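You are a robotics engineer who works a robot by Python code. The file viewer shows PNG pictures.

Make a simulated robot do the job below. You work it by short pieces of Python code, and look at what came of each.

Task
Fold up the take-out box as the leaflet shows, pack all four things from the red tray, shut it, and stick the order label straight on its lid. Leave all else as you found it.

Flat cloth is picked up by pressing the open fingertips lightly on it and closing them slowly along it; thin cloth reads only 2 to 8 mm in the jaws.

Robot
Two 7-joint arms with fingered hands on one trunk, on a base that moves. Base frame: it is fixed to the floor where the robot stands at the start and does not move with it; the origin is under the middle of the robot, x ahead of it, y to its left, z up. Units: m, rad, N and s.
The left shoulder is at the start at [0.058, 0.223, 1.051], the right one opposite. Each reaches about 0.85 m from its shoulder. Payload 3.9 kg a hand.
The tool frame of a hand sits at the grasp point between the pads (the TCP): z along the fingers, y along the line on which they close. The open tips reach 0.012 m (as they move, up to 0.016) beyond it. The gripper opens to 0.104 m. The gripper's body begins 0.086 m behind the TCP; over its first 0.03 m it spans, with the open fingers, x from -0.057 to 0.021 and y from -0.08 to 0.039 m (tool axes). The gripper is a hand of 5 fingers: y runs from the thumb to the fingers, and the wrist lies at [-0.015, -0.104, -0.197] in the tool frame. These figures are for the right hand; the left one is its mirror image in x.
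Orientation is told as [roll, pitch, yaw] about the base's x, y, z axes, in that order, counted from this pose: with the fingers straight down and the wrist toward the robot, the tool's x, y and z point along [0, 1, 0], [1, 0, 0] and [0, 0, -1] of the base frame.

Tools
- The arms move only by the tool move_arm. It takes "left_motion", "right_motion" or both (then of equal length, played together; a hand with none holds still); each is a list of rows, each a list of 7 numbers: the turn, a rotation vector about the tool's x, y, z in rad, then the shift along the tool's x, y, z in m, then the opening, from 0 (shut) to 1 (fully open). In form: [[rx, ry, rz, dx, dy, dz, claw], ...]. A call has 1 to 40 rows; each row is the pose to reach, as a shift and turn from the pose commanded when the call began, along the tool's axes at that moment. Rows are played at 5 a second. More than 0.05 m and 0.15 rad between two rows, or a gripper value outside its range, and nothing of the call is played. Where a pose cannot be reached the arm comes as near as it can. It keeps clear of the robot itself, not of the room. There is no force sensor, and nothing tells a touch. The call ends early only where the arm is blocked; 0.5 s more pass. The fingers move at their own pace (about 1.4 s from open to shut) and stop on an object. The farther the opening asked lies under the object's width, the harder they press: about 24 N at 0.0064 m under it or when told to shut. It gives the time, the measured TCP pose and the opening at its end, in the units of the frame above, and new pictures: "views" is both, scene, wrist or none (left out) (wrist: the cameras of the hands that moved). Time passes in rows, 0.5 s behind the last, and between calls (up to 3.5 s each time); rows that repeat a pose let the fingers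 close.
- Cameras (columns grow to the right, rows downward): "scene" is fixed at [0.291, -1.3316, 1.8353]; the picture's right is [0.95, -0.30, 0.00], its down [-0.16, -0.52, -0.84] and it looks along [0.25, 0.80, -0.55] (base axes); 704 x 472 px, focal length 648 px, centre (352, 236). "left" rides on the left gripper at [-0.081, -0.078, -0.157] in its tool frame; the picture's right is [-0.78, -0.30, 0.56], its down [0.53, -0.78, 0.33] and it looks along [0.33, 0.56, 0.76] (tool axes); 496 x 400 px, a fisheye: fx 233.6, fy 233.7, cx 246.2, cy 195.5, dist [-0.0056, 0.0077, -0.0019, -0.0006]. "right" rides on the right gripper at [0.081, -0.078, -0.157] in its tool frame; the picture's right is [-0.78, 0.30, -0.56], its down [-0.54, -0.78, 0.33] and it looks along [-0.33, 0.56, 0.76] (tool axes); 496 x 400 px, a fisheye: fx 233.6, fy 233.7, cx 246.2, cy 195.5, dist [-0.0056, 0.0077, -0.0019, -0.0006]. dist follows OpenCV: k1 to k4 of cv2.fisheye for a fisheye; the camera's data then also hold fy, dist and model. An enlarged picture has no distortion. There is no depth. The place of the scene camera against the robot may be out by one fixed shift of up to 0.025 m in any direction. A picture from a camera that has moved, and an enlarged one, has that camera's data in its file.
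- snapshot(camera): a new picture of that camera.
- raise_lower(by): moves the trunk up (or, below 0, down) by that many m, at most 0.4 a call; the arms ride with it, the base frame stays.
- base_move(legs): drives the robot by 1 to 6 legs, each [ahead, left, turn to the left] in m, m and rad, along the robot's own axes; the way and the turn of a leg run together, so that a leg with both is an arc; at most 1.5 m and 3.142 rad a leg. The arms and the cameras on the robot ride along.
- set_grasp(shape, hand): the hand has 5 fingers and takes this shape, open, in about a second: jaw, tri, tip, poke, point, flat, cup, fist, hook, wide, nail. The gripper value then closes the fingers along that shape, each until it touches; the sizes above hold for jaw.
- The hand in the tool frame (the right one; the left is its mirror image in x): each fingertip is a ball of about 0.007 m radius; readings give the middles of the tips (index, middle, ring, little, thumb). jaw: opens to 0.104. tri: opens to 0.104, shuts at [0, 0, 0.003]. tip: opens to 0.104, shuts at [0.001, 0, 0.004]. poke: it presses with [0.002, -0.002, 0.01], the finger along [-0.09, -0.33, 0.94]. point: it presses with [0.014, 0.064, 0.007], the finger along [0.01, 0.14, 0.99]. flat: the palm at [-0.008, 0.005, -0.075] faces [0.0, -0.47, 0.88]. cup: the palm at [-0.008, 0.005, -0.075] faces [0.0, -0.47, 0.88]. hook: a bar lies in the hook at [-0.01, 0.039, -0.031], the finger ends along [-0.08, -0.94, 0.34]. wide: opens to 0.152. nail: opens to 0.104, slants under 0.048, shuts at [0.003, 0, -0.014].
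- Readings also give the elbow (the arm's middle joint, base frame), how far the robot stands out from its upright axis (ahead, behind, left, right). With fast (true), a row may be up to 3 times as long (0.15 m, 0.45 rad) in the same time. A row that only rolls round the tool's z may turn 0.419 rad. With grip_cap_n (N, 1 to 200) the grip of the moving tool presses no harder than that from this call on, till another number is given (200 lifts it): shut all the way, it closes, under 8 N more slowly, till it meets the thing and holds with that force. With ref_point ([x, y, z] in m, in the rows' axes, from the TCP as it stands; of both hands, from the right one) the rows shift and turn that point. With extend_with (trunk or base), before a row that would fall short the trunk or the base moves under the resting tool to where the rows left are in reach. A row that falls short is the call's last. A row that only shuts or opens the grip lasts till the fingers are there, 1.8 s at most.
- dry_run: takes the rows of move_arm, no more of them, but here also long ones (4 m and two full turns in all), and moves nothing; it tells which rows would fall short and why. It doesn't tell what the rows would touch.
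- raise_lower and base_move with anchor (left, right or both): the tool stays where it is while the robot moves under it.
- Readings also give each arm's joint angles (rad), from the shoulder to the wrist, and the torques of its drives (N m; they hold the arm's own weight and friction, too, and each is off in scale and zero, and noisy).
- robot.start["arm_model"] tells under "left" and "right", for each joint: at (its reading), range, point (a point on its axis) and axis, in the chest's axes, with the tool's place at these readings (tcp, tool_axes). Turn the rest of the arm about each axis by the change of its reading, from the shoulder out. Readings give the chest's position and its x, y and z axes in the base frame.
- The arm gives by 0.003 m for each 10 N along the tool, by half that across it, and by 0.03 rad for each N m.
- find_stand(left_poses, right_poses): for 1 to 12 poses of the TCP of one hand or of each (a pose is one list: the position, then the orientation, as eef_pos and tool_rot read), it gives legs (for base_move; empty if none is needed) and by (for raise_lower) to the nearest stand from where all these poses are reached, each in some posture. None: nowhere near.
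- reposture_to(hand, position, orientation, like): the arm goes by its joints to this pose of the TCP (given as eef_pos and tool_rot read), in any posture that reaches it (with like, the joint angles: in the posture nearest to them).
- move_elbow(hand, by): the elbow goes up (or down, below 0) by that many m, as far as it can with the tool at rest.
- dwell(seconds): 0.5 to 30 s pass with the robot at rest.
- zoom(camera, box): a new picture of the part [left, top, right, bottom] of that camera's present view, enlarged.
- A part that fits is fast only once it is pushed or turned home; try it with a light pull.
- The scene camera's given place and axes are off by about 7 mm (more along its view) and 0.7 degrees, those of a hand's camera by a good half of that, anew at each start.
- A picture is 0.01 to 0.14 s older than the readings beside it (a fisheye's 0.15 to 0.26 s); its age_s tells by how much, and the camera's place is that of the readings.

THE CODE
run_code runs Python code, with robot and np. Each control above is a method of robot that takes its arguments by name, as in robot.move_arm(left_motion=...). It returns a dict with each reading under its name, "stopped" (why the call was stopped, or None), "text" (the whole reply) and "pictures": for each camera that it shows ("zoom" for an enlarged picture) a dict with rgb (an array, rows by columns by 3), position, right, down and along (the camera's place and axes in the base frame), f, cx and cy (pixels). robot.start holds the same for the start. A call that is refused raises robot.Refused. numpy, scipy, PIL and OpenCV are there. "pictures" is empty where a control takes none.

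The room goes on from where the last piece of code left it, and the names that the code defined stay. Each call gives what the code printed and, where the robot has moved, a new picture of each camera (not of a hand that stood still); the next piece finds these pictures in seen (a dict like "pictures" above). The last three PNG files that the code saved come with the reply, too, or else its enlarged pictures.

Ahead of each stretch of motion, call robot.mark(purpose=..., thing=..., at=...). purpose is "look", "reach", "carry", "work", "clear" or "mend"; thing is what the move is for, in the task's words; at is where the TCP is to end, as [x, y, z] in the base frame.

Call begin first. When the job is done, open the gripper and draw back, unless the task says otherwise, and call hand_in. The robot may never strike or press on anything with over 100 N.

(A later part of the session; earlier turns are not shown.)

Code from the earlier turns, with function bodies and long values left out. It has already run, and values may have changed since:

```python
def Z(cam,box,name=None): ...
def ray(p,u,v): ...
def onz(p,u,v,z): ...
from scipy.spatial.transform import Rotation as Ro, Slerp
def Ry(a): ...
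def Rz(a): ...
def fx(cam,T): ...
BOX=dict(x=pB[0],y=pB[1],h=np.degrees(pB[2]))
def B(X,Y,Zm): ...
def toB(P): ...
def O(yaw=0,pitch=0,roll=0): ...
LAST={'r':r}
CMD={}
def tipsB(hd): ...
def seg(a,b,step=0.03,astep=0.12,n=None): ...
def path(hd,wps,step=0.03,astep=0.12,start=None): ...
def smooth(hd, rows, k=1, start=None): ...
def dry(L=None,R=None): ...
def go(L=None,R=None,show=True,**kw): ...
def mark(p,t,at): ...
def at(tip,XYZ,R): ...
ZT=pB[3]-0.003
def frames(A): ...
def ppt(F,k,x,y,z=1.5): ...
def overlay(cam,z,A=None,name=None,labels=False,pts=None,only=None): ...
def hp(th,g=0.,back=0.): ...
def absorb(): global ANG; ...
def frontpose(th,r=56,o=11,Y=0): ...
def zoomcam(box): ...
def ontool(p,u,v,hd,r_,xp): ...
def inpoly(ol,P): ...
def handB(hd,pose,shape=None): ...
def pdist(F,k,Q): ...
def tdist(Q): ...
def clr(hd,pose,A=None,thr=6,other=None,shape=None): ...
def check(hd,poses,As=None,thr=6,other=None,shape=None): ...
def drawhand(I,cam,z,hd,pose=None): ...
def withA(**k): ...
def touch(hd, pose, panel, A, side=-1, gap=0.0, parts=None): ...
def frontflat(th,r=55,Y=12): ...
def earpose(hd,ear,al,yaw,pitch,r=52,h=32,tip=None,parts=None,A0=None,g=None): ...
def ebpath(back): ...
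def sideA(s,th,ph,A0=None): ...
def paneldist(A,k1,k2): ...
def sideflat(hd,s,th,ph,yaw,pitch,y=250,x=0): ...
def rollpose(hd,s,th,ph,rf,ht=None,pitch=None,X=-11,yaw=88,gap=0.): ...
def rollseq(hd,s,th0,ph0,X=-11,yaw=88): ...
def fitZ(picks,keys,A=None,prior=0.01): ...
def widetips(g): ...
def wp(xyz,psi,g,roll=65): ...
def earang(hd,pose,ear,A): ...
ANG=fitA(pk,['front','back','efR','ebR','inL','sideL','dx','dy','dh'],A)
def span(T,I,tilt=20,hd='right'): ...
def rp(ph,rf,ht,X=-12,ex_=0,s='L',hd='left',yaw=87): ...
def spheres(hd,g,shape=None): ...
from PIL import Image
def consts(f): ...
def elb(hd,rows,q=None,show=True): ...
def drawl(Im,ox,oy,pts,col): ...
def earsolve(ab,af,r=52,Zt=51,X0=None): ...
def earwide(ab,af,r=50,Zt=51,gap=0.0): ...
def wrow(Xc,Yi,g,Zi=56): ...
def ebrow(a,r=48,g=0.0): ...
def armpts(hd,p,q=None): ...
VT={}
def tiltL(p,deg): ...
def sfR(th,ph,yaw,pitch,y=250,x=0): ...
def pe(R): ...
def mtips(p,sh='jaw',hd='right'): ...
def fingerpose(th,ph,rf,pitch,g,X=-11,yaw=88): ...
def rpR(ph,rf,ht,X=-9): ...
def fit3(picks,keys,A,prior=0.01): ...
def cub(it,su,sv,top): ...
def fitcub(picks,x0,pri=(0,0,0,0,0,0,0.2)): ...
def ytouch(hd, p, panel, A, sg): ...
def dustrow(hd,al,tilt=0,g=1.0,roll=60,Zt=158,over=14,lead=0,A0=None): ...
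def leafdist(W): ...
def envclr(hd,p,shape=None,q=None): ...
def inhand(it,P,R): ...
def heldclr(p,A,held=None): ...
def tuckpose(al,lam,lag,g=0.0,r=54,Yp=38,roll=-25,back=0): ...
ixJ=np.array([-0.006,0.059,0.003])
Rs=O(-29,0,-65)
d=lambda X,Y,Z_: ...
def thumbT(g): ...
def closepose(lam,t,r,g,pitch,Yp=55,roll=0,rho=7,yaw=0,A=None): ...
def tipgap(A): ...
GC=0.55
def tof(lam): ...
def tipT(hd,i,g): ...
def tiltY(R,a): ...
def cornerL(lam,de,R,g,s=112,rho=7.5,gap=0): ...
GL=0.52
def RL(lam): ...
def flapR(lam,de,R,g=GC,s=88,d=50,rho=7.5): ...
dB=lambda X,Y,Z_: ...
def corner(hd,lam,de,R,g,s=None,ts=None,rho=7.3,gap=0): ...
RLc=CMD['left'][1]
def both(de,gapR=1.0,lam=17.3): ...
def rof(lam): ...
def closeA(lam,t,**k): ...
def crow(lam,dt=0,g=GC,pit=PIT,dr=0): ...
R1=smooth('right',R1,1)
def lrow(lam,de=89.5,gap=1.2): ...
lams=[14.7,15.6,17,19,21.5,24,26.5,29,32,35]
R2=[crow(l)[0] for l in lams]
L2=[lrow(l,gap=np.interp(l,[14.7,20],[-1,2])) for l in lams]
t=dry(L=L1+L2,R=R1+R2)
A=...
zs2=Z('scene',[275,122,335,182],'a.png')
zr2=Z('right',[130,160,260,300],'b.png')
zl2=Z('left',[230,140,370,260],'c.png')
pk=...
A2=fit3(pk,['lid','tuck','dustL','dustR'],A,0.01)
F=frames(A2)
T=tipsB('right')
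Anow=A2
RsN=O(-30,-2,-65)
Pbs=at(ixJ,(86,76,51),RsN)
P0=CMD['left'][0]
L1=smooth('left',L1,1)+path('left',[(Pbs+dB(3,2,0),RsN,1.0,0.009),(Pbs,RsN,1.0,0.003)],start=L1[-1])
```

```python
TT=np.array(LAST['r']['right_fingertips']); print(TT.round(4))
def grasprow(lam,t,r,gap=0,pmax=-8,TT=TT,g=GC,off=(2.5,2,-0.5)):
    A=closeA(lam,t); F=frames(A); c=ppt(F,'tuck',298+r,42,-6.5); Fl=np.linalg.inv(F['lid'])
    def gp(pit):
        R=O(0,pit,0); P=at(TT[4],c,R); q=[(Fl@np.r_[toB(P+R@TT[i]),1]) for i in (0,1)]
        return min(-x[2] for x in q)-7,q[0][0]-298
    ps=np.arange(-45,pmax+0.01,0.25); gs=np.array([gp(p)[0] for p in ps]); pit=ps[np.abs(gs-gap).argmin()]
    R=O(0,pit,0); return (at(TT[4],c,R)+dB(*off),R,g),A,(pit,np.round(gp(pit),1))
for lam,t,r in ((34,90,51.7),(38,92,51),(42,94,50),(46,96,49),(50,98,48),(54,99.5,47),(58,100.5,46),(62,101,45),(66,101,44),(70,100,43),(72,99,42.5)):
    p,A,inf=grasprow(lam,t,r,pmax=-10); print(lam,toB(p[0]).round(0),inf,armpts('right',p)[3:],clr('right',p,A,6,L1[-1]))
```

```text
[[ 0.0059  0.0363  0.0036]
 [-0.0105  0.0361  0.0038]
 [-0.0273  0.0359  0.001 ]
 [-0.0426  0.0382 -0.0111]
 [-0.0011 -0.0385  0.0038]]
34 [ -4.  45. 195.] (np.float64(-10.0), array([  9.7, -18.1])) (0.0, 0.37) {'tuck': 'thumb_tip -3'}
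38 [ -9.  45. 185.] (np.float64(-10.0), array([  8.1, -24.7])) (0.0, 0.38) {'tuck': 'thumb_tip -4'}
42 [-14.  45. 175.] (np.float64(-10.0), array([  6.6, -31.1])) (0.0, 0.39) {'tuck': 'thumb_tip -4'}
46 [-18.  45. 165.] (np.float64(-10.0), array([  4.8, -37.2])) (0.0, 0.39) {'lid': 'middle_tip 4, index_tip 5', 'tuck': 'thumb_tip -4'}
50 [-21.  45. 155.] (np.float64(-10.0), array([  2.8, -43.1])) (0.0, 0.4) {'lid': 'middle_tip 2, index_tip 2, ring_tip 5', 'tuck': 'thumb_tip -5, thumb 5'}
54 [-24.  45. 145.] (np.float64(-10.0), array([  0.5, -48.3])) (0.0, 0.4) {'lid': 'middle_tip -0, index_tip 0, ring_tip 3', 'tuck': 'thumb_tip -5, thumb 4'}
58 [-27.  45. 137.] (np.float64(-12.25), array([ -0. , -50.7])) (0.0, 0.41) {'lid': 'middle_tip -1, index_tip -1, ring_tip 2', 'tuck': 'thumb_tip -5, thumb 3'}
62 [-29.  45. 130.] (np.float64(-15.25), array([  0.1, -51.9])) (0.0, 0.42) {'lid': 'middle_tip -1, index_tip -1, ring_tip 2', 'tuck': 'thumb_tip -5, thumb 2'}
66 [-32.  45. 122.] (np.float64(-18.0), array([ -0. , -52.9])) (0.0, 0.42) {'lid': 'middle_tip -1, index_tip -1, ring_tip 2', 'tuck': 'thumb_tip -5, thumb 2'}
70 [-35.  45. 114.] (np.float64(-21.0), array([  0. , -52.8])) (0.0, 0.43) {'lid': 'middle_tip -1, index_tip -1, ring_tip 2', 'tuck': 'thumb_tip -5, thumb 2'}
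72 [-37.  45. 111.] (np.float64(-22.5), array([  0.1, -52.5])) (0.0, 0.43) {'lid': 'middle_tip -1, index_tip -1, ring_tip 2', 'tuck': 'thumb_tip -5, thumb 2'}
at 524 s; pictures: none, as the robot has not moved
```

```python
def TTg(g):
    T=TT.copy(); T[:4,1]+=0.052*(g-GC); T[4,1]-=0.052*(g-GC); return T
for G2 in (0.45,0.40):
  for lam,t,r in ((38,92,51),(42,94,50),(46,96,49),(50,98,48),(54,99.5,47),(58,100.5,46),(62,101,45),(66,101,44),(70,100,43),(72,99,42.5)):
    p,A,inf=grasprow(lam,t,r,pmax=-15,TT=TTg(G2),g=G2); print(G2,lam,toB(p[0]).round(0),inf,armpts('right',p)[3:],clr('right',p,A,3,L1[-1]))
```

```text
0.45 38 [-15.  45. 187.] (np.float64(-15.0), array([  0.8, -15.1])) (0.0, 0.4) {'lid': 'middle_tip 0, index_tip 1, ring_tip 3', 'tuck': 'thumb_tip -3'}
0.45 42 [-20.  45. 177.] (np.float64(-15.25), array([  0. , -20.8])) (0.0, 0.41) {'lid': 'middle_tip -0, index_tip -0, ring_tip 2', 'tuck': 'thumb_tip -4'}
0.45 46 [-24.  45. 168.] (np.float64(-17.25), array([ -0. , -24.5])) (0.0, 0.42) {'lid': 'middle_tip -1, index_tip -0, ring_tip 2', 'tuck': 'thumb_tip -4'}
0.45 50 [-28.  45. 159.] (np.float64(-19.5), array([  0. , -27.9])) (0.0, 0.43) {'lid': 'middle_tip -1, index_tip -0, ring_tip 2', 'tuck': 'thumb_tip -4'}
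0.45 54 [-31.  45. 151.] (np.float64(-21.5), array([ -0., -31.])) (0.0, 0.43) {'lid': 'middle_tip -1, index_tip -1, ring_tip 2', 'tuck': 'thumb_tip -5'}
0.45 58 [-35.  45. 142.] (np.float64(-23.75), array([ -0. , -33.3])) (0.0, 0.43) {'lid': 'middle_tip -1, index_tip -1, ring_tip 2', 'tuck': 'thumb_tip -5'}
0.45 62 [-37.  45. 134.] (np.float64(-26.25), array([  0.1, -35. ])) (0.0, 0.43) {'lid': 'middle_tip -1, index_tip -1, ring_tip 2', 'tuck': 'thumb_tip -5'}
0.45 66 [-40.  45. 126.] (np.float64(-28.5), array([ -0. , -36.4])) (0.0, 0.43) {'lid': 'middle_tip -1, index_tip -1, ring_tip 2', 'tuck': 'thumb_tip -5'}
0.45 70 [-43.  45. 118.] (np.float64(-31.0), array([  0. , -36.9])) (0.0, 0.43) {'lid': 'middle_tip -1, index_tip -1, ring_tip 2', 'tuck': 'thumb_tip -5'}
0.45 72 [-45.  45. 114.] (np.float64(-32.25), array([  0. , -36.7])) (0.0, 0.42) {'lid': 'middle_tip -2, index_tip -1, ring_tip 2', 'tuck': 'thumb_tip -5'}
0.4 38 [-23.  45. 196.] (np.float64(-34.5), array([-0.7,  6.4])) (0.0, 0.44) {'lid': 'middle_tip -0, index_tip 0, ring_tip 3', 'tuck': 'thumb_tip -3, middle_tip -0, index_tip 0'}
0.4 42 [-31.  45. 188.] (np.float64(-41.25), array([-0. ,  7.5])) (0.0, 0.43) {'lid': 'middle_tip 1, index_tip 1', 'tuck': 'thumb_tip -3, middle_tip 1, index_tip 1'}
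0.4 46 [-31.  45. 174.] (np.float64(-32.25), array([-0. , -7.5])) (0.0, 0.44) {'lid': 'middle_tip -1, index_tip -0, ring_tip 1', 'tuck': 'thumb_tip -4, index_tip 1, ring_tip 3'}
0.4 50 [-34.  45. 164.] (np.float64(-32.25), array([  0. , -13.2])) (0.0, 0.44) {'lid': 'middle_tip -1, index_tip -1, ring_tip 1', 'tuck': 'thumb_tip -4'}
0.4 54 [-37.  45. 155.] (np.float64(-32.75), array([  0. , -17.8])) (0.0, 0.43) {'lid': 'middle_tip -1, index_tip -1, ring_tip 1', 'tuck': 'thumb_tip -4'}
0.4 58 [-40.  45. 145.] (np.float64(-33.75), array([ -0. , -21.3])) (0.0, 0.43) {'lid': 'middle_tip -1, index_tip -1, ring_tip 1', 'tuck': 'thumb_tip -4'}
0.4 62 [-43.  45. 137.] (np.float64(-35.25), array([ -0., -24.])) (0.0, 0.43) {'lid': 'middle_tip -1, index_tip -1, ring_tip 1', 'tuck': 'thumb_tip -5'}
0.4 66 [-45.  45. 128.] (np.float64(-37.0), array([  0. , -25.9])) (0.0, 0.42) {'lid': 'middle_tip -1, index_tip -1, ring_tip 1', 'tuck': 'thumb_tip -5'}
0.4 70 [-48.  45. 119.] (np.float64(-38.75), array([ -0., -27.])) (0.0, 0.41) {'lid': 'middle_tip -2, index_tip -1, ring_tip 1', 'tuck': 'thumb_tip -5'}
0.4 72 [-50.  45. 115.] (np.float64(-39.75), array([ -0. , -27.1])) (0.0, 0.41) {'lid': 'middle_tip -2, index_tip -1, ring_tip 1', 'tuck': 'thumb_tip -5'}
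at 524 s; pictures: none, as the robot has not moved
```

```python
G2=0.45
R2=[]
for lam,t,r,g,pm in ((35.5,91,51.5,0.5,-24),(38,92,51,G2,-22.5),(40.5,93.3,50.4,G2,-21),(43,94.5,49.8,G2,-20),(46,96,49,G2,-19),(49,97.5,48.3,G2,-19),(52,99,47.5,G2,-19),(55,100,46.8,G2,-19),(57.5,100.5,46,G2,-19),(59.5,100.8,45.6,G2,-19)):
    p,A,inf=grasprow(lam,t,r,pmax=pm,TT=TTg(g),g=g); R2.append(p); print(lam,toB(p[0]).round(0),inf)
print(toB(CMD['right'][0]))
t1=dry(L=L1); t2=dry(R=R2)
if t1.startswith('every') and t2.startswith('every'):
    mark('work','box lid',R2[-1][0]); go(L=L1+[L1[-1]]*len(R2),R=[CMD['right']]*len(L1)+R2)
    zs=Z('scene',[215,110,335,220]); overlay('scene',zs,A,'a.png',only=['lid','tuck','dustR','front'])
    zr=Z('right',[90,170,350,380]); overlay('right',zr,A,'b.png',only=['lid','tuck','dustL','front'])
    zl=Z('left',[210,130,430,360]); overlay('left',zl,A,'c.png',only=['lid','tuck','dustL','front'])
```

```text
35.5 [-20.  45. 209.] (np.float64(-45.0), array([ 7.5, 22.9]))
38 [-17.  45. 191.] (np.float64(-22.5), array([ 3., -7.]))
40.5 [-20.  45. 184.] (np.float64(-21.0), array([  2.4, -12.5]))
43 [-22.  45. 177.] (np.float64(-20.0), array([  1.7, -17.3]))
46 [-25.  45. 169.] (np.float64(-19.0), array([  0.8, -22.7]))
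49 [-27.  45. 162.] (np.float64(-19.0), array([  0., -27.]))
52 [-30.  45. 155.] (np.float64(-20.5), array([ -0. , -29.6]))
55 [-32.  45. 148.] (np.float64(-22.25), array([  0. , -31.6]))
57.5 [-34.  45. 143.] (np.float64(-23.25), array([ -0. , -33.3]))
59.5 [-36.  45. 139.] (np.float64(-24.75), array([  0.1, -34. ]))
[ -5.36202172  45.5        203.9619031 ]
every row is in reach
left fingertips at the last pose, as now bent (base frame): [[0.595, 0.655, 0.842], [0.594, 0.662, 0.827], [0.594, 0.672, 0.814], [0.594, 0.691, 0.805], [0.526, 0.648, 0.834]]
every row is in reach
right fingertips at the last pose, as now bent (base frame): [[0.566, 0.584, 0.94], [0.577, 0.571, 0.94], [0.586, 0.558, 0.943], [0.593, 0.543, 0.956], [0.518, 0.537, 0.909]]
Traceback (most recent call last):
  File "code270", line 8, in <module>
    mark('work','box lid',R2[-1][0]); go(L=L1+[L1[-1]]*len(R2),R=[CMD['right']]*len(L1)+R2)
                                      ~~^^^^^^^^^^^^^^^^^^^^^^^^^^^^^^^^^^^^^^^^^^^^^^^^^^^
  File "code16", line 54, in go
    r_=robot.move_arm(**args(L,R),**kw);LAST['r']=r_
Refused: row 15 steps farther than a row can; nothing moved
at 524 s; pictures: scene
```

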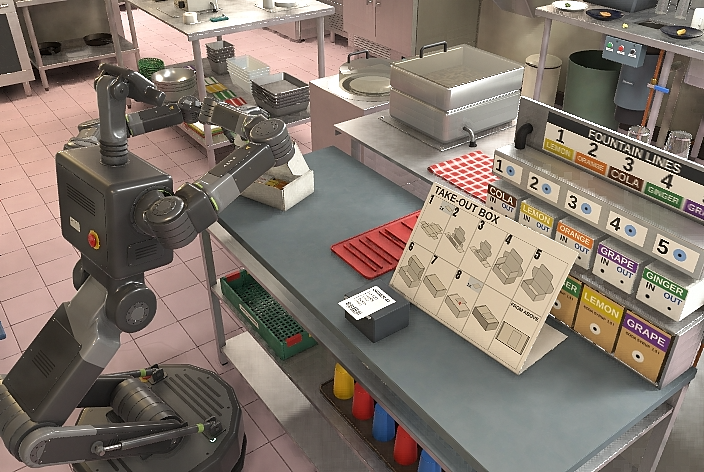

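```python
def fixrow(lam,t,r,pit,g,off=(2.5,2,-0.5)):
    A=closeA(lam,t); F=frames(A); c=ppt(F,'tuck',298+r,42,-6.5); Fl=np.linalg.inv(F['lid']); T=TTg(g); R=O(0,pit,0); P=at(T[4],c,R)
    q=Fl@np.r_[toB(P+R@T[1]),1]; return (P+dB(*off),R,g),A,(round(-q[2]-7,1),round(q[0]-298,1))
R2=[]
for lam,t,r,g,pit in ((35.5,91,51.5,0.55,-24),(38,92,51,0.5,-22.5),(40.5,93.3,50.4,0.5,-21),(43,94.5,49.8,0.5,-20),(46,96,49,G2,-19),(49,97.5,48.3,G2,-19),(52,99,47.5,G2,-20.5),(55,100,46.8,G2,-22.2),(57.5,100.5,46,G2,-23.4),(59.5,100.8,45.6,G2,-24.7)):
    p,A,inf=fixrow(lam,t,r,pit,g); R2.append(p); print(lam,toB(p[0]).round(0),inf)
Lall=L1+[L1[-1]]*len(R2); Rall=[CMD['right']]*len(L1)+R2
t=dry(L=Lall,R=Rall)
if t.startswith('every'):
    mark('work','box lid',R2[-1][0]); go(L=Lall,R=Rall)
    zs=Z('scene',[215,110,335,220]); overlay('scene',zs,A,'a.png',only=['lid','tuck','dustR','front'])
    zr=Z('right',[90,170,350,380]); overlay('right',zr,A,'b.png',only=['lid','tuck','dustL','front'])
    zl=Z('left',[210,130,430,360]); overlay('left',zl,A,'c.png',only=['lid','tuck','dustL','front'])
```

```text
35.5 [ -9.  45. 200.] (np.float64(13.7), np.float64(-3.3))
38 [-15.  45. 192.] (np.float64(8.1), np.float64(-8.3))
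40.5 [-17.  45. 185.] (np.float64(7.4), np.float64(-14.1))
43 [-20.  45. 178.] (np.float64(6.6), np.float64(-19.1))
46 [-25.  45. 169.] (np.float64(0.8), np.float64(-22.8))
49 [-27.  45. 162.] (np.float64(0.0), np.float64(-27.1))
52 [-30.  45. 155.] (np.float64(-0.0), np.float64(-29.7))
55 [-32.  45. 148.] (np.float64(-0.0), np.float64(-31.7))
57.5 [-34.  45. 143.] (np.float64(0.0), np.float64(-33.2))
59.5 [-36.  45. 139.] (np.float64(0.0), np.float64(-34.1))
every row is in reach
left fingertips at the last pose, as now bent (base frame): [[0.595, 0.655, 0.842], [0.594, 0.662, 0.827], [0.594, 0.672, 0.814], [0.594, 0.691, 0.805], [0.526, 0.648, 0.834]]
right fingertips at the last pose, as now bent (base frame): [[0.566, 0.584, 0.94], [0.577, 0.571, 0.94], [0.586, 0.558, 0.943], [0.593, 0.543, 0.956], [0.518, 0.537, 0.909]]
t 529.1 stopped None
left tcp [ 38.4 109.9  47. ] err [ 0.8 -0.   2.2] rot err [ 0.2 -0.2 -0.2] w 0.0987 q [ 1.31  0.82 -1.25  1.02 -0.52  1.02  2.84]
   index [87.  76.4 53.4] middle [89.5 80.5 37.4] thumb [-14.1 139.6  44.1] tq [11.5, 2.89, 4.31, 2.15, 1.51, -0.05, -0.01]
right tcp [-38.5  44.6 140.2] err [-2.9 -0.5  1.2] rot err [-0.   0.1  0.3] w 0.0424 q [ 1.95  0.04 -1.72  1.72  0.66 -1.4   1.68]
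   index [-11.   51.  148.2] middle [-10.3  33.8 148.8] thumb [-61.5  44.4 125.9] tq [13.81, 2.77, 6.24, -2.87, -0.95, -0.04, 0.0]
at 529 s; pictures: scene, right, left, a.png, b.png, c.png
```

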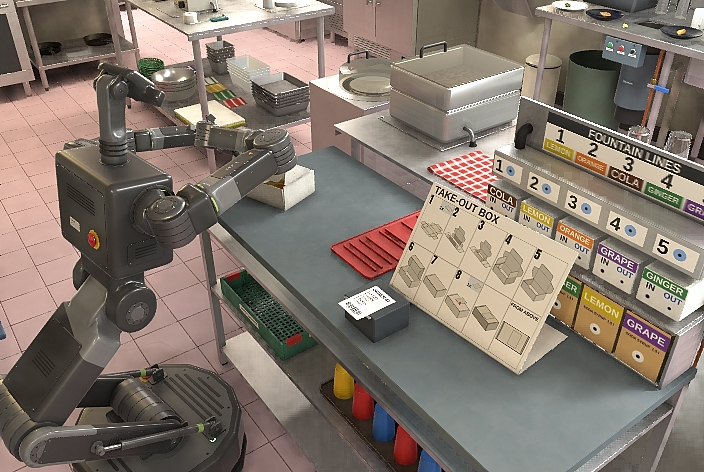

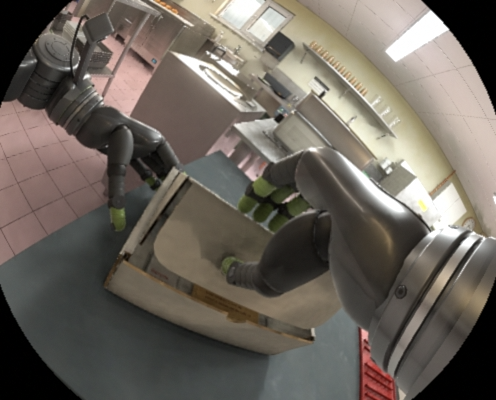

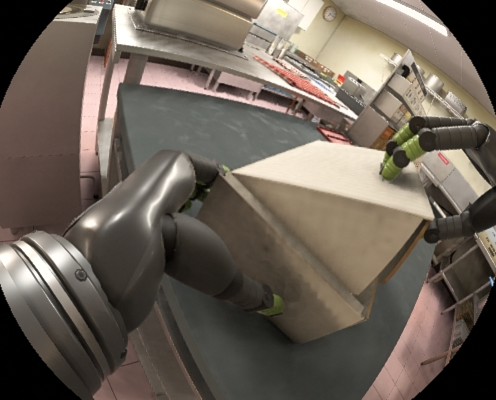

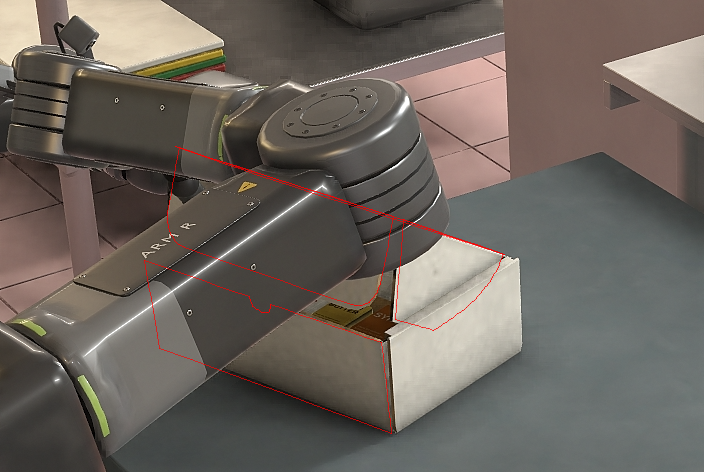

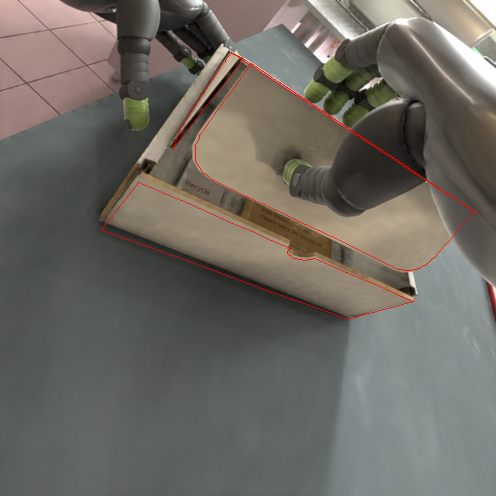

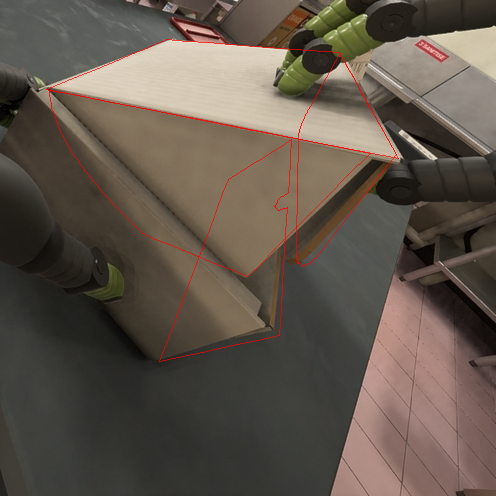

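```python
zr2=Z('right',[95,215,205,325],'a.png'); zl2=Z('left',[335,200,445,330],'b.png'); zs2=Z('scene',[255,160,325,215],'c.png')
```

```text
at 529 s; pictures: a.png, b.png, c.png
```

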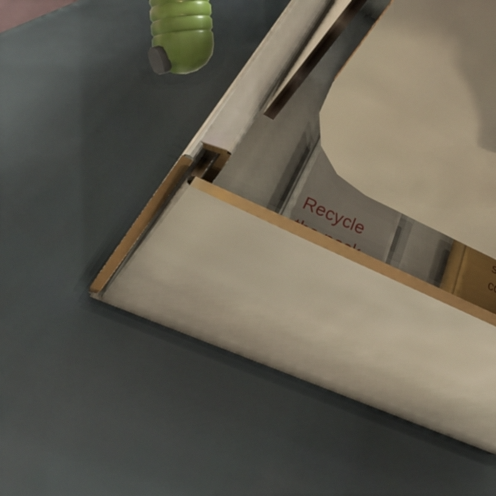

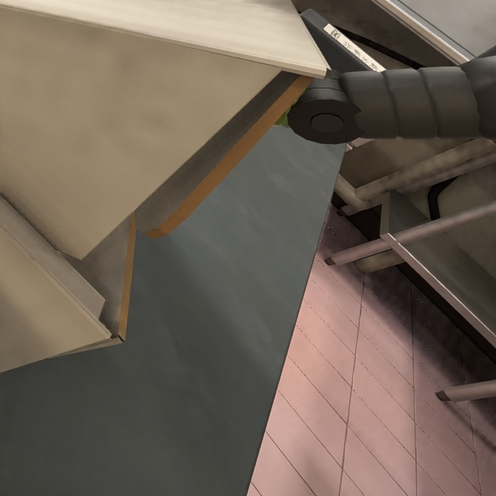

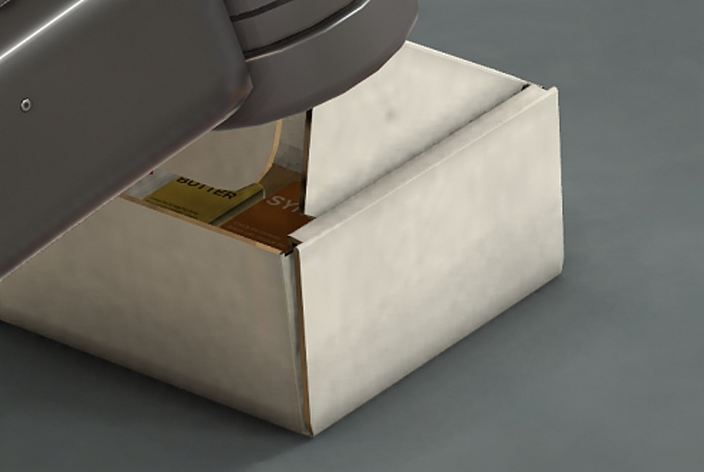

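```python
pk=[('right',zr2,189,184,'front',-152.3,115,0),('right',zr2,196,177,'front',-152.3,115,3),('right',zr2,89,292,'sideL',-75.4,117,0),('right',zr2,184,155,'sideL',-75.4,196.5,0),('right',zr2,264,113,'dustL',266.8,176.2,0),
('right',zr2,321,147,'tuck',358.1,99.8,0),('right',zr2,336,172,'tuck',365.9,92,0),('right',zr2,362,190,'tuck',368.7,81.4,0),
('left',zl2,125,342,'front',-152.3,115,0),('left',zl2,118,336,'front',-152.3,115,3),('left',zl2,109,337,'sideL',-75.4,196.5,0),('left',zl2,328,70,'lid',298,106.5,0),('left',zl2,158,237,'tuck',365.9,92,0),('left',zl2,80,260,'dustL',266.8,176.2,0),
('scene',zs2,281,254,'front',-152.3,-115,0),('scene',zs2,313,436,'sideR',-75.4,-117,0),('scene',zs2,561,272,'sideR',75.4,-117,0),('scene',zs2,557,88,'sideR',75.4,-196.5,0),('scene',zs2,306,213,'dustR',266.8,-176.2,0),('scene',zs2,262,183,'tuck',365.9,-92,0)]
A2=fit3(pk,['dx','dy','dh','front','lid','tuck'],A,0.01)
def entry(A):
    o=[]
    for lam in np.arange(A['lid'],75,0.5):
        a=dict(A);a['lid']=lam;F=frames(a);tip=ppt(F,'tuck',368.7,0,0);ft=ppt(F,'front',-152.3,0,3)
        if tip[2]<ft[2]: return round(lam,1),'clear',round(tip[0]-ft[0],1)
print(entry(A2))
for cam,keys in (('right',['dx','dy','front','lid','tuck']),('left',['dx','dy','front','lid','tuck'])):
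    a=fit3([p for p in pk if p[0]==cam],keys,A2,0.05); print(entry(a))
F=frames(A2); T=tipsB('right'); print('thumb on tuck',(np.linalg.inv(F['tuck'])@np.r_[T[4],1])[:3].round(1)-[298,0,0],'middle on lid',(np.linalg.inv(F['lid'])@np.r_[T[1],1])[:3].round(1)-[298,0,0])
```

```text
{'dx': 3.2, 'dy': 0.4, 'dh': -0.4, 'front': 87.4, 'lid': 60.5, 'tuck': 99.9} res [1.5 0.6 5.  2.8 1.7 5.7 1.9 1.6 1.2 0.9 3.1 6.9 1.4 5.5 0.8 1.2 0.5 1.7
 3.9 5.9]
(np.float64(66.5), 'clear', np.float64(3.7))
{'dx': 5.3, 'dy': 0.8, 'front': 86.1, 'lid': 61.7, 'tuck': 99.0} res [0.9 0.5 2.  2.  1.8 5.3 2.6 1.7]
(np.float64(66.7), 'clear', np.float64(4.4))
{'dx': -0.1, 'dy': -0.9, 'front': 89.4, 'lid': 59.9, 'tuck': 102.6} res [0.7 0.9 7.7 2.4 0.2 0.4]
(np.float64(65.9), 'clear', np.float64(4.2))
thumb on tuck [39.  43.6 -5.9] middle on lid [-29.9  33.2  -6. ]
at 529 s; pictures: none, as the robot has not moved
```

```python
ANG.update({k:A2[k] for k in ('dx','dy','dh','front','lid','tuck')}); ANG.update(dustL=89,dustR=89); absorb()
F=frames(ANG); H=ppt(F,'lid',152.7,0,1.5); print('hinge',H)
def rothinge(p,d):
    Rw=Rz(BOX['h'])@Ry(-d)@Rz(BOX['h']).T; Hw=B(*H); return (Hw+Rw@(p[0]-Hw),Rw@p[1],p[2])
lam0=ANG['lid']; p0=CMD['right']
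RA=[rothinge(p0,l-lam0) for l in (62.5,64.5,66.5,68.5,70.5,72)]
Tm=np.array(LAST['r']['right_fingertips'])[1]
cmdm=(np.linalg.inv(F['lid'])@np.r_[toB(p0[0]+p0[1]@Tm),1])[:3]; print(cmdm-[298,0,0])
def pressrow(lam,pit,a=30,z=-6.0,t=92):
    A=closeA(lam,t); R=O(0.4,pit,0); c=ppt(frames(A),'lid',298-a,cmdm[1],z); return (at(Tm,c,R),R,G2),A
a0=298-cmdm[0]
RB=[];As=[closeA(l,99.5) for l in (62.5,64.5,66.5,68.5,70.5,72)]
for lam,pit,t_ in ((73.5,-31,97),(75.5,-25,95),(78,-19,93),(81,-15,92),(84,-13,91),(87,-12,90),(90,-12,89),(92,-12,88),(93.5,-12,87),(94.3,-12,87),(94.3,-12,87)):
    p,A=pressrow(lam,pit,a=a0-0.05*(lam-72),z=cmdm[2],t=t_); RB.append(p); As.append(A)
for p,A in zip(RA+RB,As): print(A['lid'],toB(p[0]).round(0),clr('right',p,A,8,CMD['left']))
dry(R=RA+RB)
```

```text
hinge [79.02653544  0.         79.75739494]
[-32.83258251  33.59674617  -6.61473467]
62.5 [-41.  44. 135.] {'lid': 'middle_tip -1, index_tip -1, ring_tip 2', 'tuck': 'thumb_tip -2'}
64.5 [-43.  44. 131.] {'lid': 'middle_tip -1, index_tip -1, ring_tip 2', 'tuck': 'thumb_tip -2'}
66.5 [-45.  44. 126.] {'lid': 'middle_tip -1, index_tip -1, ring_tip 2', 'tuck': 'thumb_tip -2'}
68.5 [-46.  44. 122.] {'lid': 'middle_tip -1, index_tip -1, ring_tip 2', 'tuck': 'thumb_tip -2'}
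70.5 [-48.  44. 118.] {'lid': 'middle_tip -1, index_tip -1, ring_tip 2', 'tuck': 'thumb_tip -2'}
72 [-49.  44. 114.] {'front': 'thumb_tip 5', 'lid': 'middle_tip -1, index_tip -1, ring_tip 2', 'tuck': 'thumb_tip -2'}
73.5 [-51.  44. 114.] {'front': 'thumb_tip 6', 'lid': 'middle_tip -1, index_tip -1, ring_tip 2', 'tuck': 'thumb_tip 1'}
75.5 [-54.  44. 113.] {'lid': 'middle_tip -1, index_tip -1, ring_tip 2', 'tuck': 'thumb_tip 5'}
78 [-56.  44. 112.] {'lid': 'middle_tip -1, index_tip -1, ring_tip 3'}
81 [-59.  44. 108.] {'lid': 'middle_tip -2, index_tip -1, ring_tip 3'}
84 [-61.  44. 103.] {'lid': 'middle_tip -2, index_tip -1, ring_tip 2'}
87 [-62.  44.  98.] {'front': 'thumb_tip 7', 'lid': 'middle_tip -2, index_tip -1, ring_tip 2'}
90 [-63.  44.  92.] {'front': 'thumb_tip 6', 'lid': 'middle_tip -2, index_tip -1, ring_tip 2'}
92 [-64.  44.  88.] {'front': 'thumb_tip 6', 'lid': 'middle_tip -2, index_tip -1, ring_tip 2'}
93.5 [-64.  44.  85.] {'front': 'thumb_tip 6', 'lid': 'middle_tip -2, index_tip -1, ring_tip 2'}
94.3 [-64.  44.  84.] {'front': 'thumb_tip 7', 'lid': 'middle_tip -2, index_tip -1, ring_tip 2'}
94.3 [-64.  44.  84.] {'front': 'thumb_tip 7', 'lid': 'middle_tip -2, index_tip -1, ring_tip 2'}
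every row is in reach
right fingertips at the last pose, as now bent (base frame): [[0.542, 0.565, 0.876], [0.553, 0.552, 0.876], [0.56, 0.536, 0.879], [0.569, 0.524, 0.891], [0.503, 0.526, 0.865]]
at 529 s; pictures: scene
```

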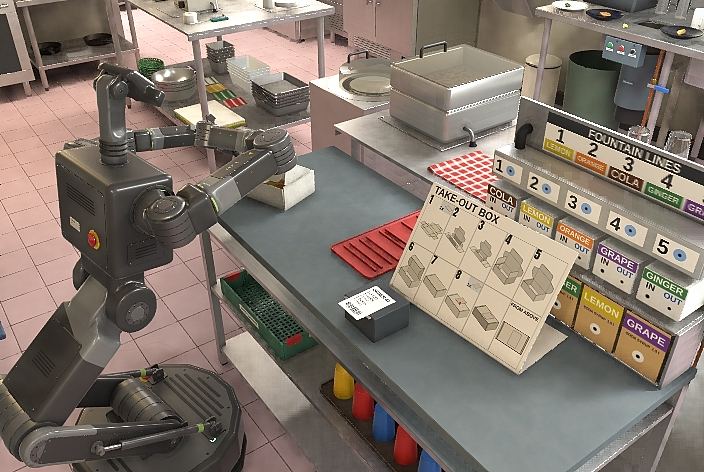

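```python
mark('work','box lid',RB[-1][0]); go(R=RA)
Z('right',[95,200,275,360],'a.png'); Z('left',[320,190,450,340],'b.png'); Z('scene',[255,160,325,215],'c.png')
```

```text
t 530.9 stopped None
right tcp [-50.9  43.8 114. ] err [-2.4 -0.6 -0.3] rot err [-0.2  0.2  0.2] w 0.0445 q [ 1.88  0.02 -1.84  1.83  0.36 -1.51  1.86]
   index [-25.6  50.2 127.3] middle [-23.5  33.2 128.3] thumb [-72.7  43.3  94.3] tq [13.95, 3.01, 6.37, -2.49, -1.04, -0.37, -0.01]
at 532 s; pictures: scene, right, a.png, b.png, c.png
```

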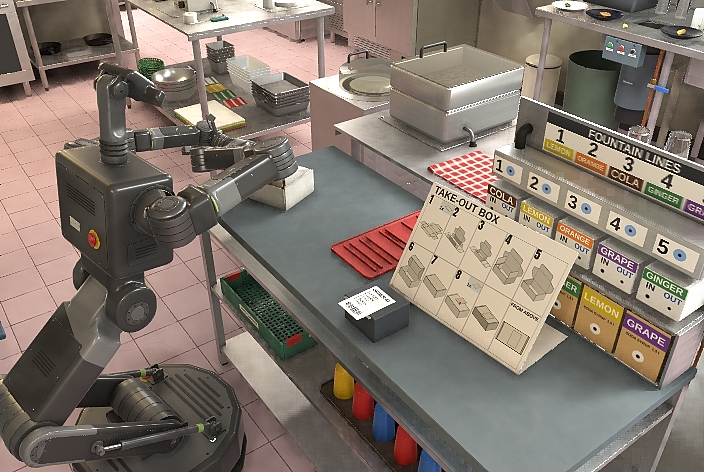

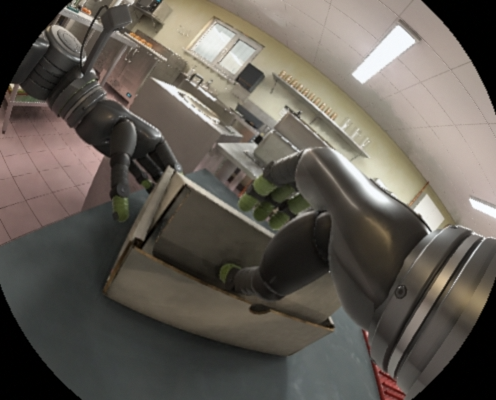

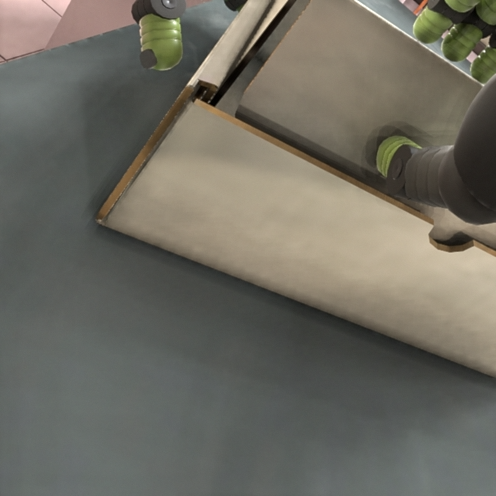

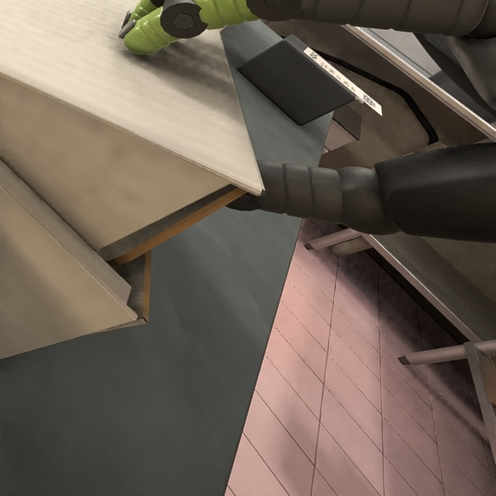

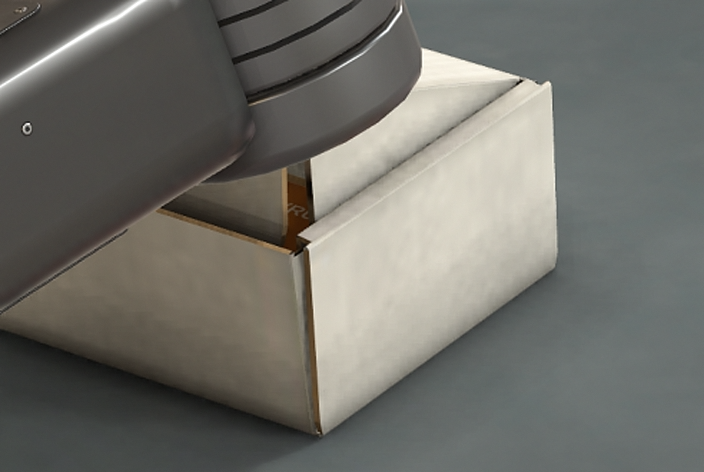

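```python
go(R=RB)
zr=Z('right',[95,150,395,380],'a.png'); zl=Z('left',[200,150,430,360],'b.png'); zs=Z('scene',[245,150,325,215],'c.png')
```

```text
t 535.0 stopped None
right tcp [-65.9  43.8  85. ] err [-1.8 -0.6  1.1] rot err [ 0.2 -0.4 -0.1] w 0.0468 q [ 1.86  0.03 -1.72  1.68  0.8  -1.38  1.61]
   index [-35.9  49.2  87.2] middle [-37.1  32.5  86.9] thumb [-96.6  43.6  75.7] tq [14.38, 2.41, 6.29, -2.14, -0.87, -0.18, 0.05]
at 535 s; pictures: scene, right, a.png, b.png, c.png
```

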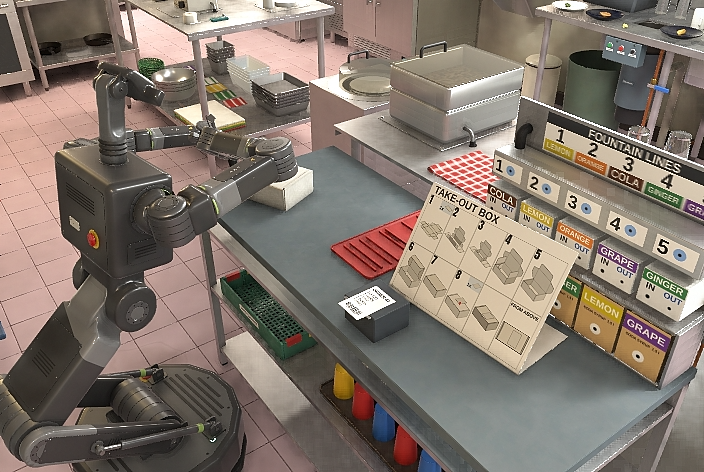

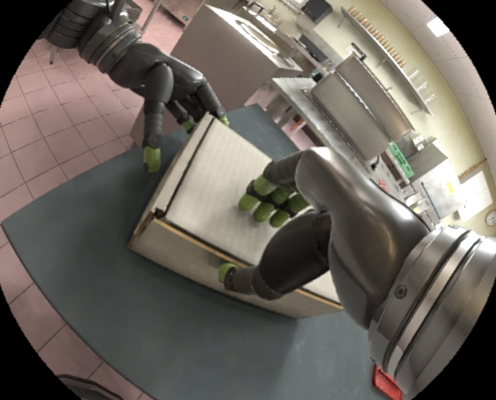

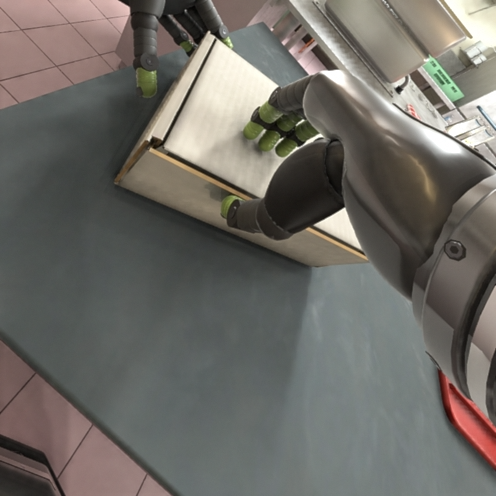

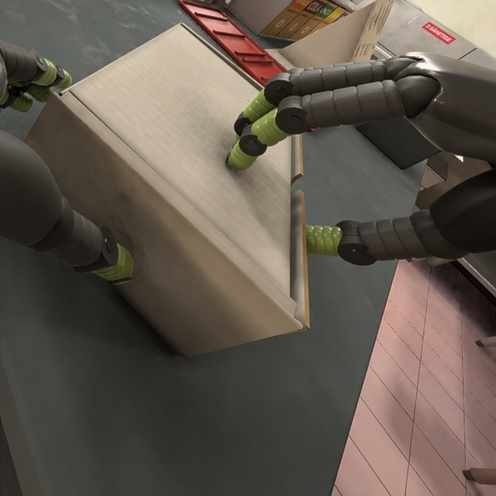

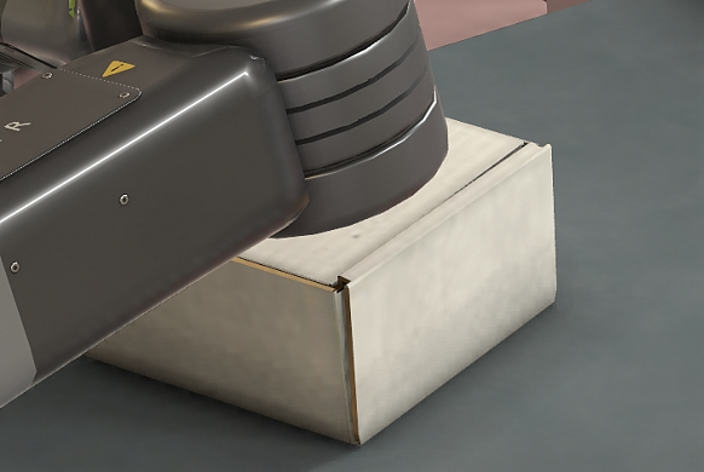

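```python
pk=[('s_lab1',159,121,-1,1,1),('s_lab1',345,283,-1,-1,1),('s_lab1',573,174,1,-1,1),('s_lab1',382,23,1,1,1),('s_lab1',345,430,-1,-1,0),('s_lab1',563,319,1,-1,0),('s_lab1',162,270,-1,1,0),
('r_lab1',221,119,1,1,1),('r_lab1',325,121,1,-1,1),('r_lab1',69,75,1,1,0),('r_lab1',29,417,-1,1,0)]
DS=fitcub(pk,[715,-175,19,110,110,70,0],(0,0,0,0,0,0,0.3))
ps=fx('scene',VT['s_lab1']); pr=fx('right',VT['r_lab1'])
zt_=ZT+DS[5]/1000
C_=np.array([onz(ps,u,v,zt_) for u,v in ((121,178),(243,285),(483,168),(359,68))]); print(C_.round(4),[round(np.linalg.norm(C_[i]-C_[(i+1)%4])*1000,1) for i in range(4)])
print([onz(pr,u,v,zt_).round(4) for u,v in ((317,197),(250,209))])
h=np.radians(DS[2]); U=np.array([[np.cos(h),np.sin(h)],[-np.sin(h),np.cos(h)]])
print('label in dispenser frame',((C_[:,:2]-DS[:2])@U.T*1000).round(1))
print('bar',[((onz(ps,u,v,zt_-0.001)[:2]-DS[:2])@U.T*1000).round(1) for u,v in ((154,141),(168,132),(311,279),(328,268))])
Z('scene',[440,265,530,360],'a.png'); Z('scene',[333,280,393,330],'b.png'); Z('scene',[495,290,550,365],'c.png')
```

```text
[  0.719  -0.173  19.234 108.474 117.125  73.871   1.365] BOX [-358. -639.    0.] res [1.  0.7 0.7 0.7 1.  0.7 0.8 1.4 1.5 0.6 0.4]
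[[ 0.6256 -0.1632  0.8639]
 [ 0.6512 -0.2356  0.8639]
 [ 0.7582 -0.1983  0.8639]
 [ 0.7333 -0.1258  0.8639]] [np.float64(76.7), np.float64(113.3), np.float64(76.6), np.float64(114.0)]
[array([ 0.7578, -0.2068,  0.8639]), array([ 0.7329, -0.1327,  0.8639])]
label in dispenser frame [[-85.   40.3]
 [-84.8 -36.4]
 [ 28.5 -36.5]
 [ 28.9  40.2]]
bar [array([-61.3,  52. ]), array([-53.8,  53.3]), array([-62.1, -47.6]), array([-53.3, -46.4])]
at 535 s; pictures: a.png, b.png, c.png
```

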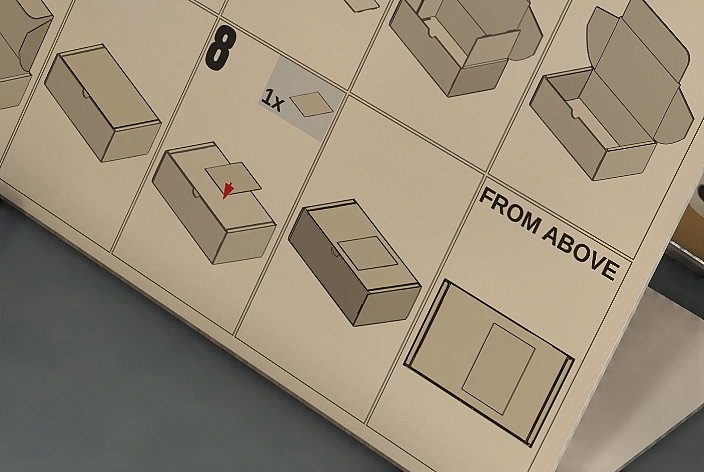

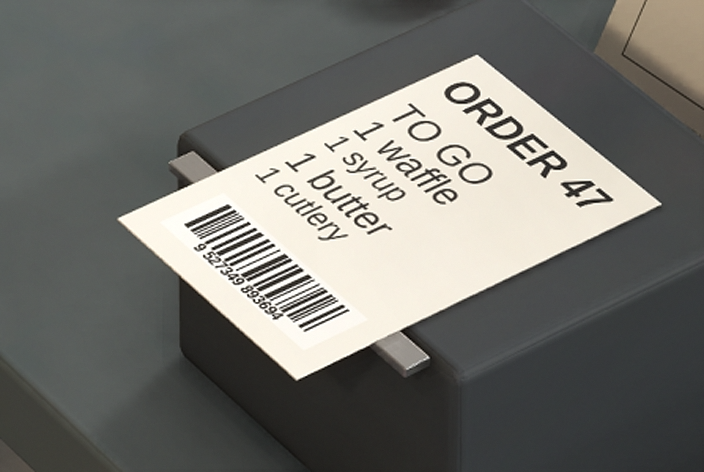

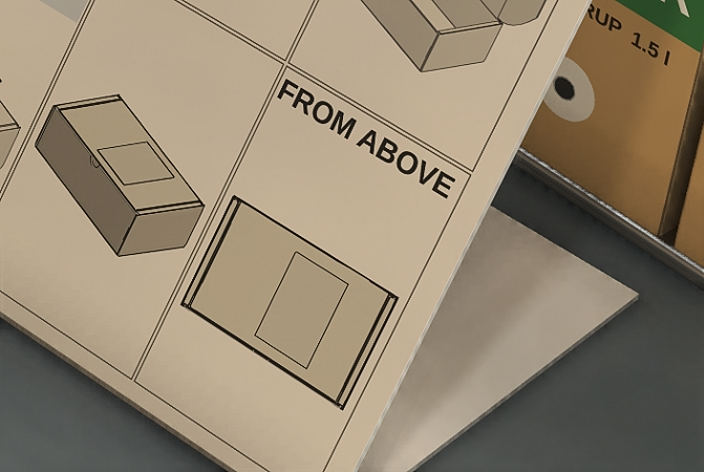

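```python
import cv2
Hm=cv2.getPerspectiveTransform(np.float32([(234,197),(398,297),(343,409),(181,304)]),np.float32([(78,118.5),(78,-118.5),(-78,-118.5),(-78,118.5)]))
print(cv2.perspectiveTransform(np.float32([[(296,252),(349,284),(307,368),(255,335)]]),Hm).round(1))
def tri2(p1,a,p2,b_):
    d1=ray(p1,*a);d2=ray(p2,*b_);s=np.linalg.lstsq(np.c_[d1,-d2],p2['position']-p1['position'],rcond=None)[0]
    X1=p1['position']+d1*s[0];X2=p2['position']+d2*s[1];return ((X1+X2)/2).round(4),round(np.linalg.norm(X1-X2)*1000,1)
print(tri2(ps,(483,168),pr,(317,197)),tri2(ps,(359,68),pr,(250,209)))
pl=fx('left',zl2)
Image.fromarray(robot.snapshot(camera='left')['pictures']['left']['rgb']).resize((992,800)).save('a.png')
print(robot.start.keys())
print({k:v for k,v in LAST['r'].items() if k not in ('text','pictures')})
```

```text
[[[ 59.1  17. ]
  [ 59.7 -58.9]
  [-59.2 -58.2]
  [-59.7  17. ]]]
(array([ 0.7569, -0.2008,  0.8659]), np.float64(0.6)) (array([ 0.7323, -0.1281,  0.8658]), np.float64(0.3))
dict_keys(['stopped', 'text', 'time', 'left_eef_pos', 'left_tool_rot', 'left_width', 'left_shape', 'left_fingertips', 'left_joint angles', 'left_joint torques', 'left_elbow', 'right_eef_pos', 'right_tool_rot', 'right_width', 'right_shape', 'right_fingertips', 'right_joint angles', 'right_joint torques', 'right_elbow', 'trunk travel left (down, up)', 'robot x, y, heading', 'stands out', 'chest position', 'chest axes', 'pictures', 'arm_model'])
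{'stopped': None, 'time': 535.0, 'left_eef_pos': [0.5597, 0.6572, 0.8369], 'left_tool_rot': [-1.132, -0.038, 0.149], 'left_width': 0.1013, 'left_shape': 'jaw', 'left_fingertips': [[-0.0064, 0.058, 0.0028], [0.0108, 0.0585, 0.0048], [0.028, 0.0605, -0.0002], [0.0412, 0.0549, -0.0177], [0.0002, -0.0595, 0.0023]], 'left_joint angles': [1.306, 0.819, -1.255, 1.012, -0.525, 1.026, 2.84], 'left_joint torques': [11.98, 2.26, 4.36, 1.53, 1.45, -0.16, -0.02], 'left_elbow': [0.1494, 0.7043, 0.9577], 'right_eef_pos': [0.5224, 0.5434, 0.875], 'right_tool_rot': [-0.001, -0.217, 0.678], 'right_width': 0.0468, 'right_shape': 'jaw', 'right_fingertips': [[0.0052, 0.0298, 0.0043], [-0.0114, 0.0284, 0.0043], [-0.0278, 0.0304, -0.0003], [-0.0424, 0.0318, -0.0121], [0.0, -0.032, 0.0024]], 'right_joint angles': [1.864, 0.031, -1.719, 1.682, 0.805, -1.379, 1.613], 'right_joint torques': [14.38, 2.41, 6.29, -2.14, -0.87, -0.18, 0.05], 'right_elbow': [0.5609, 0.1732, 1.0923], "right joints allow a turn about the tool's z of": [1.396, -2.618], 'trunk travel left (down, up)': [-0.175, 0.216], 'robot x, y, heading': [0.1231, 0.1752, 0.501], 'stands out': [0.699, 0.423, 0.523, 0.28], 'chest position': [0.1394, 0.1904, 1.0577], 'chest axes': [[0.8668, 0.4699, -0.1671], [-0.4769, 0.879, -0.0019], [0.146, 0.0814, 0.9859]]}
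at 535 s; pictures: a.png
```

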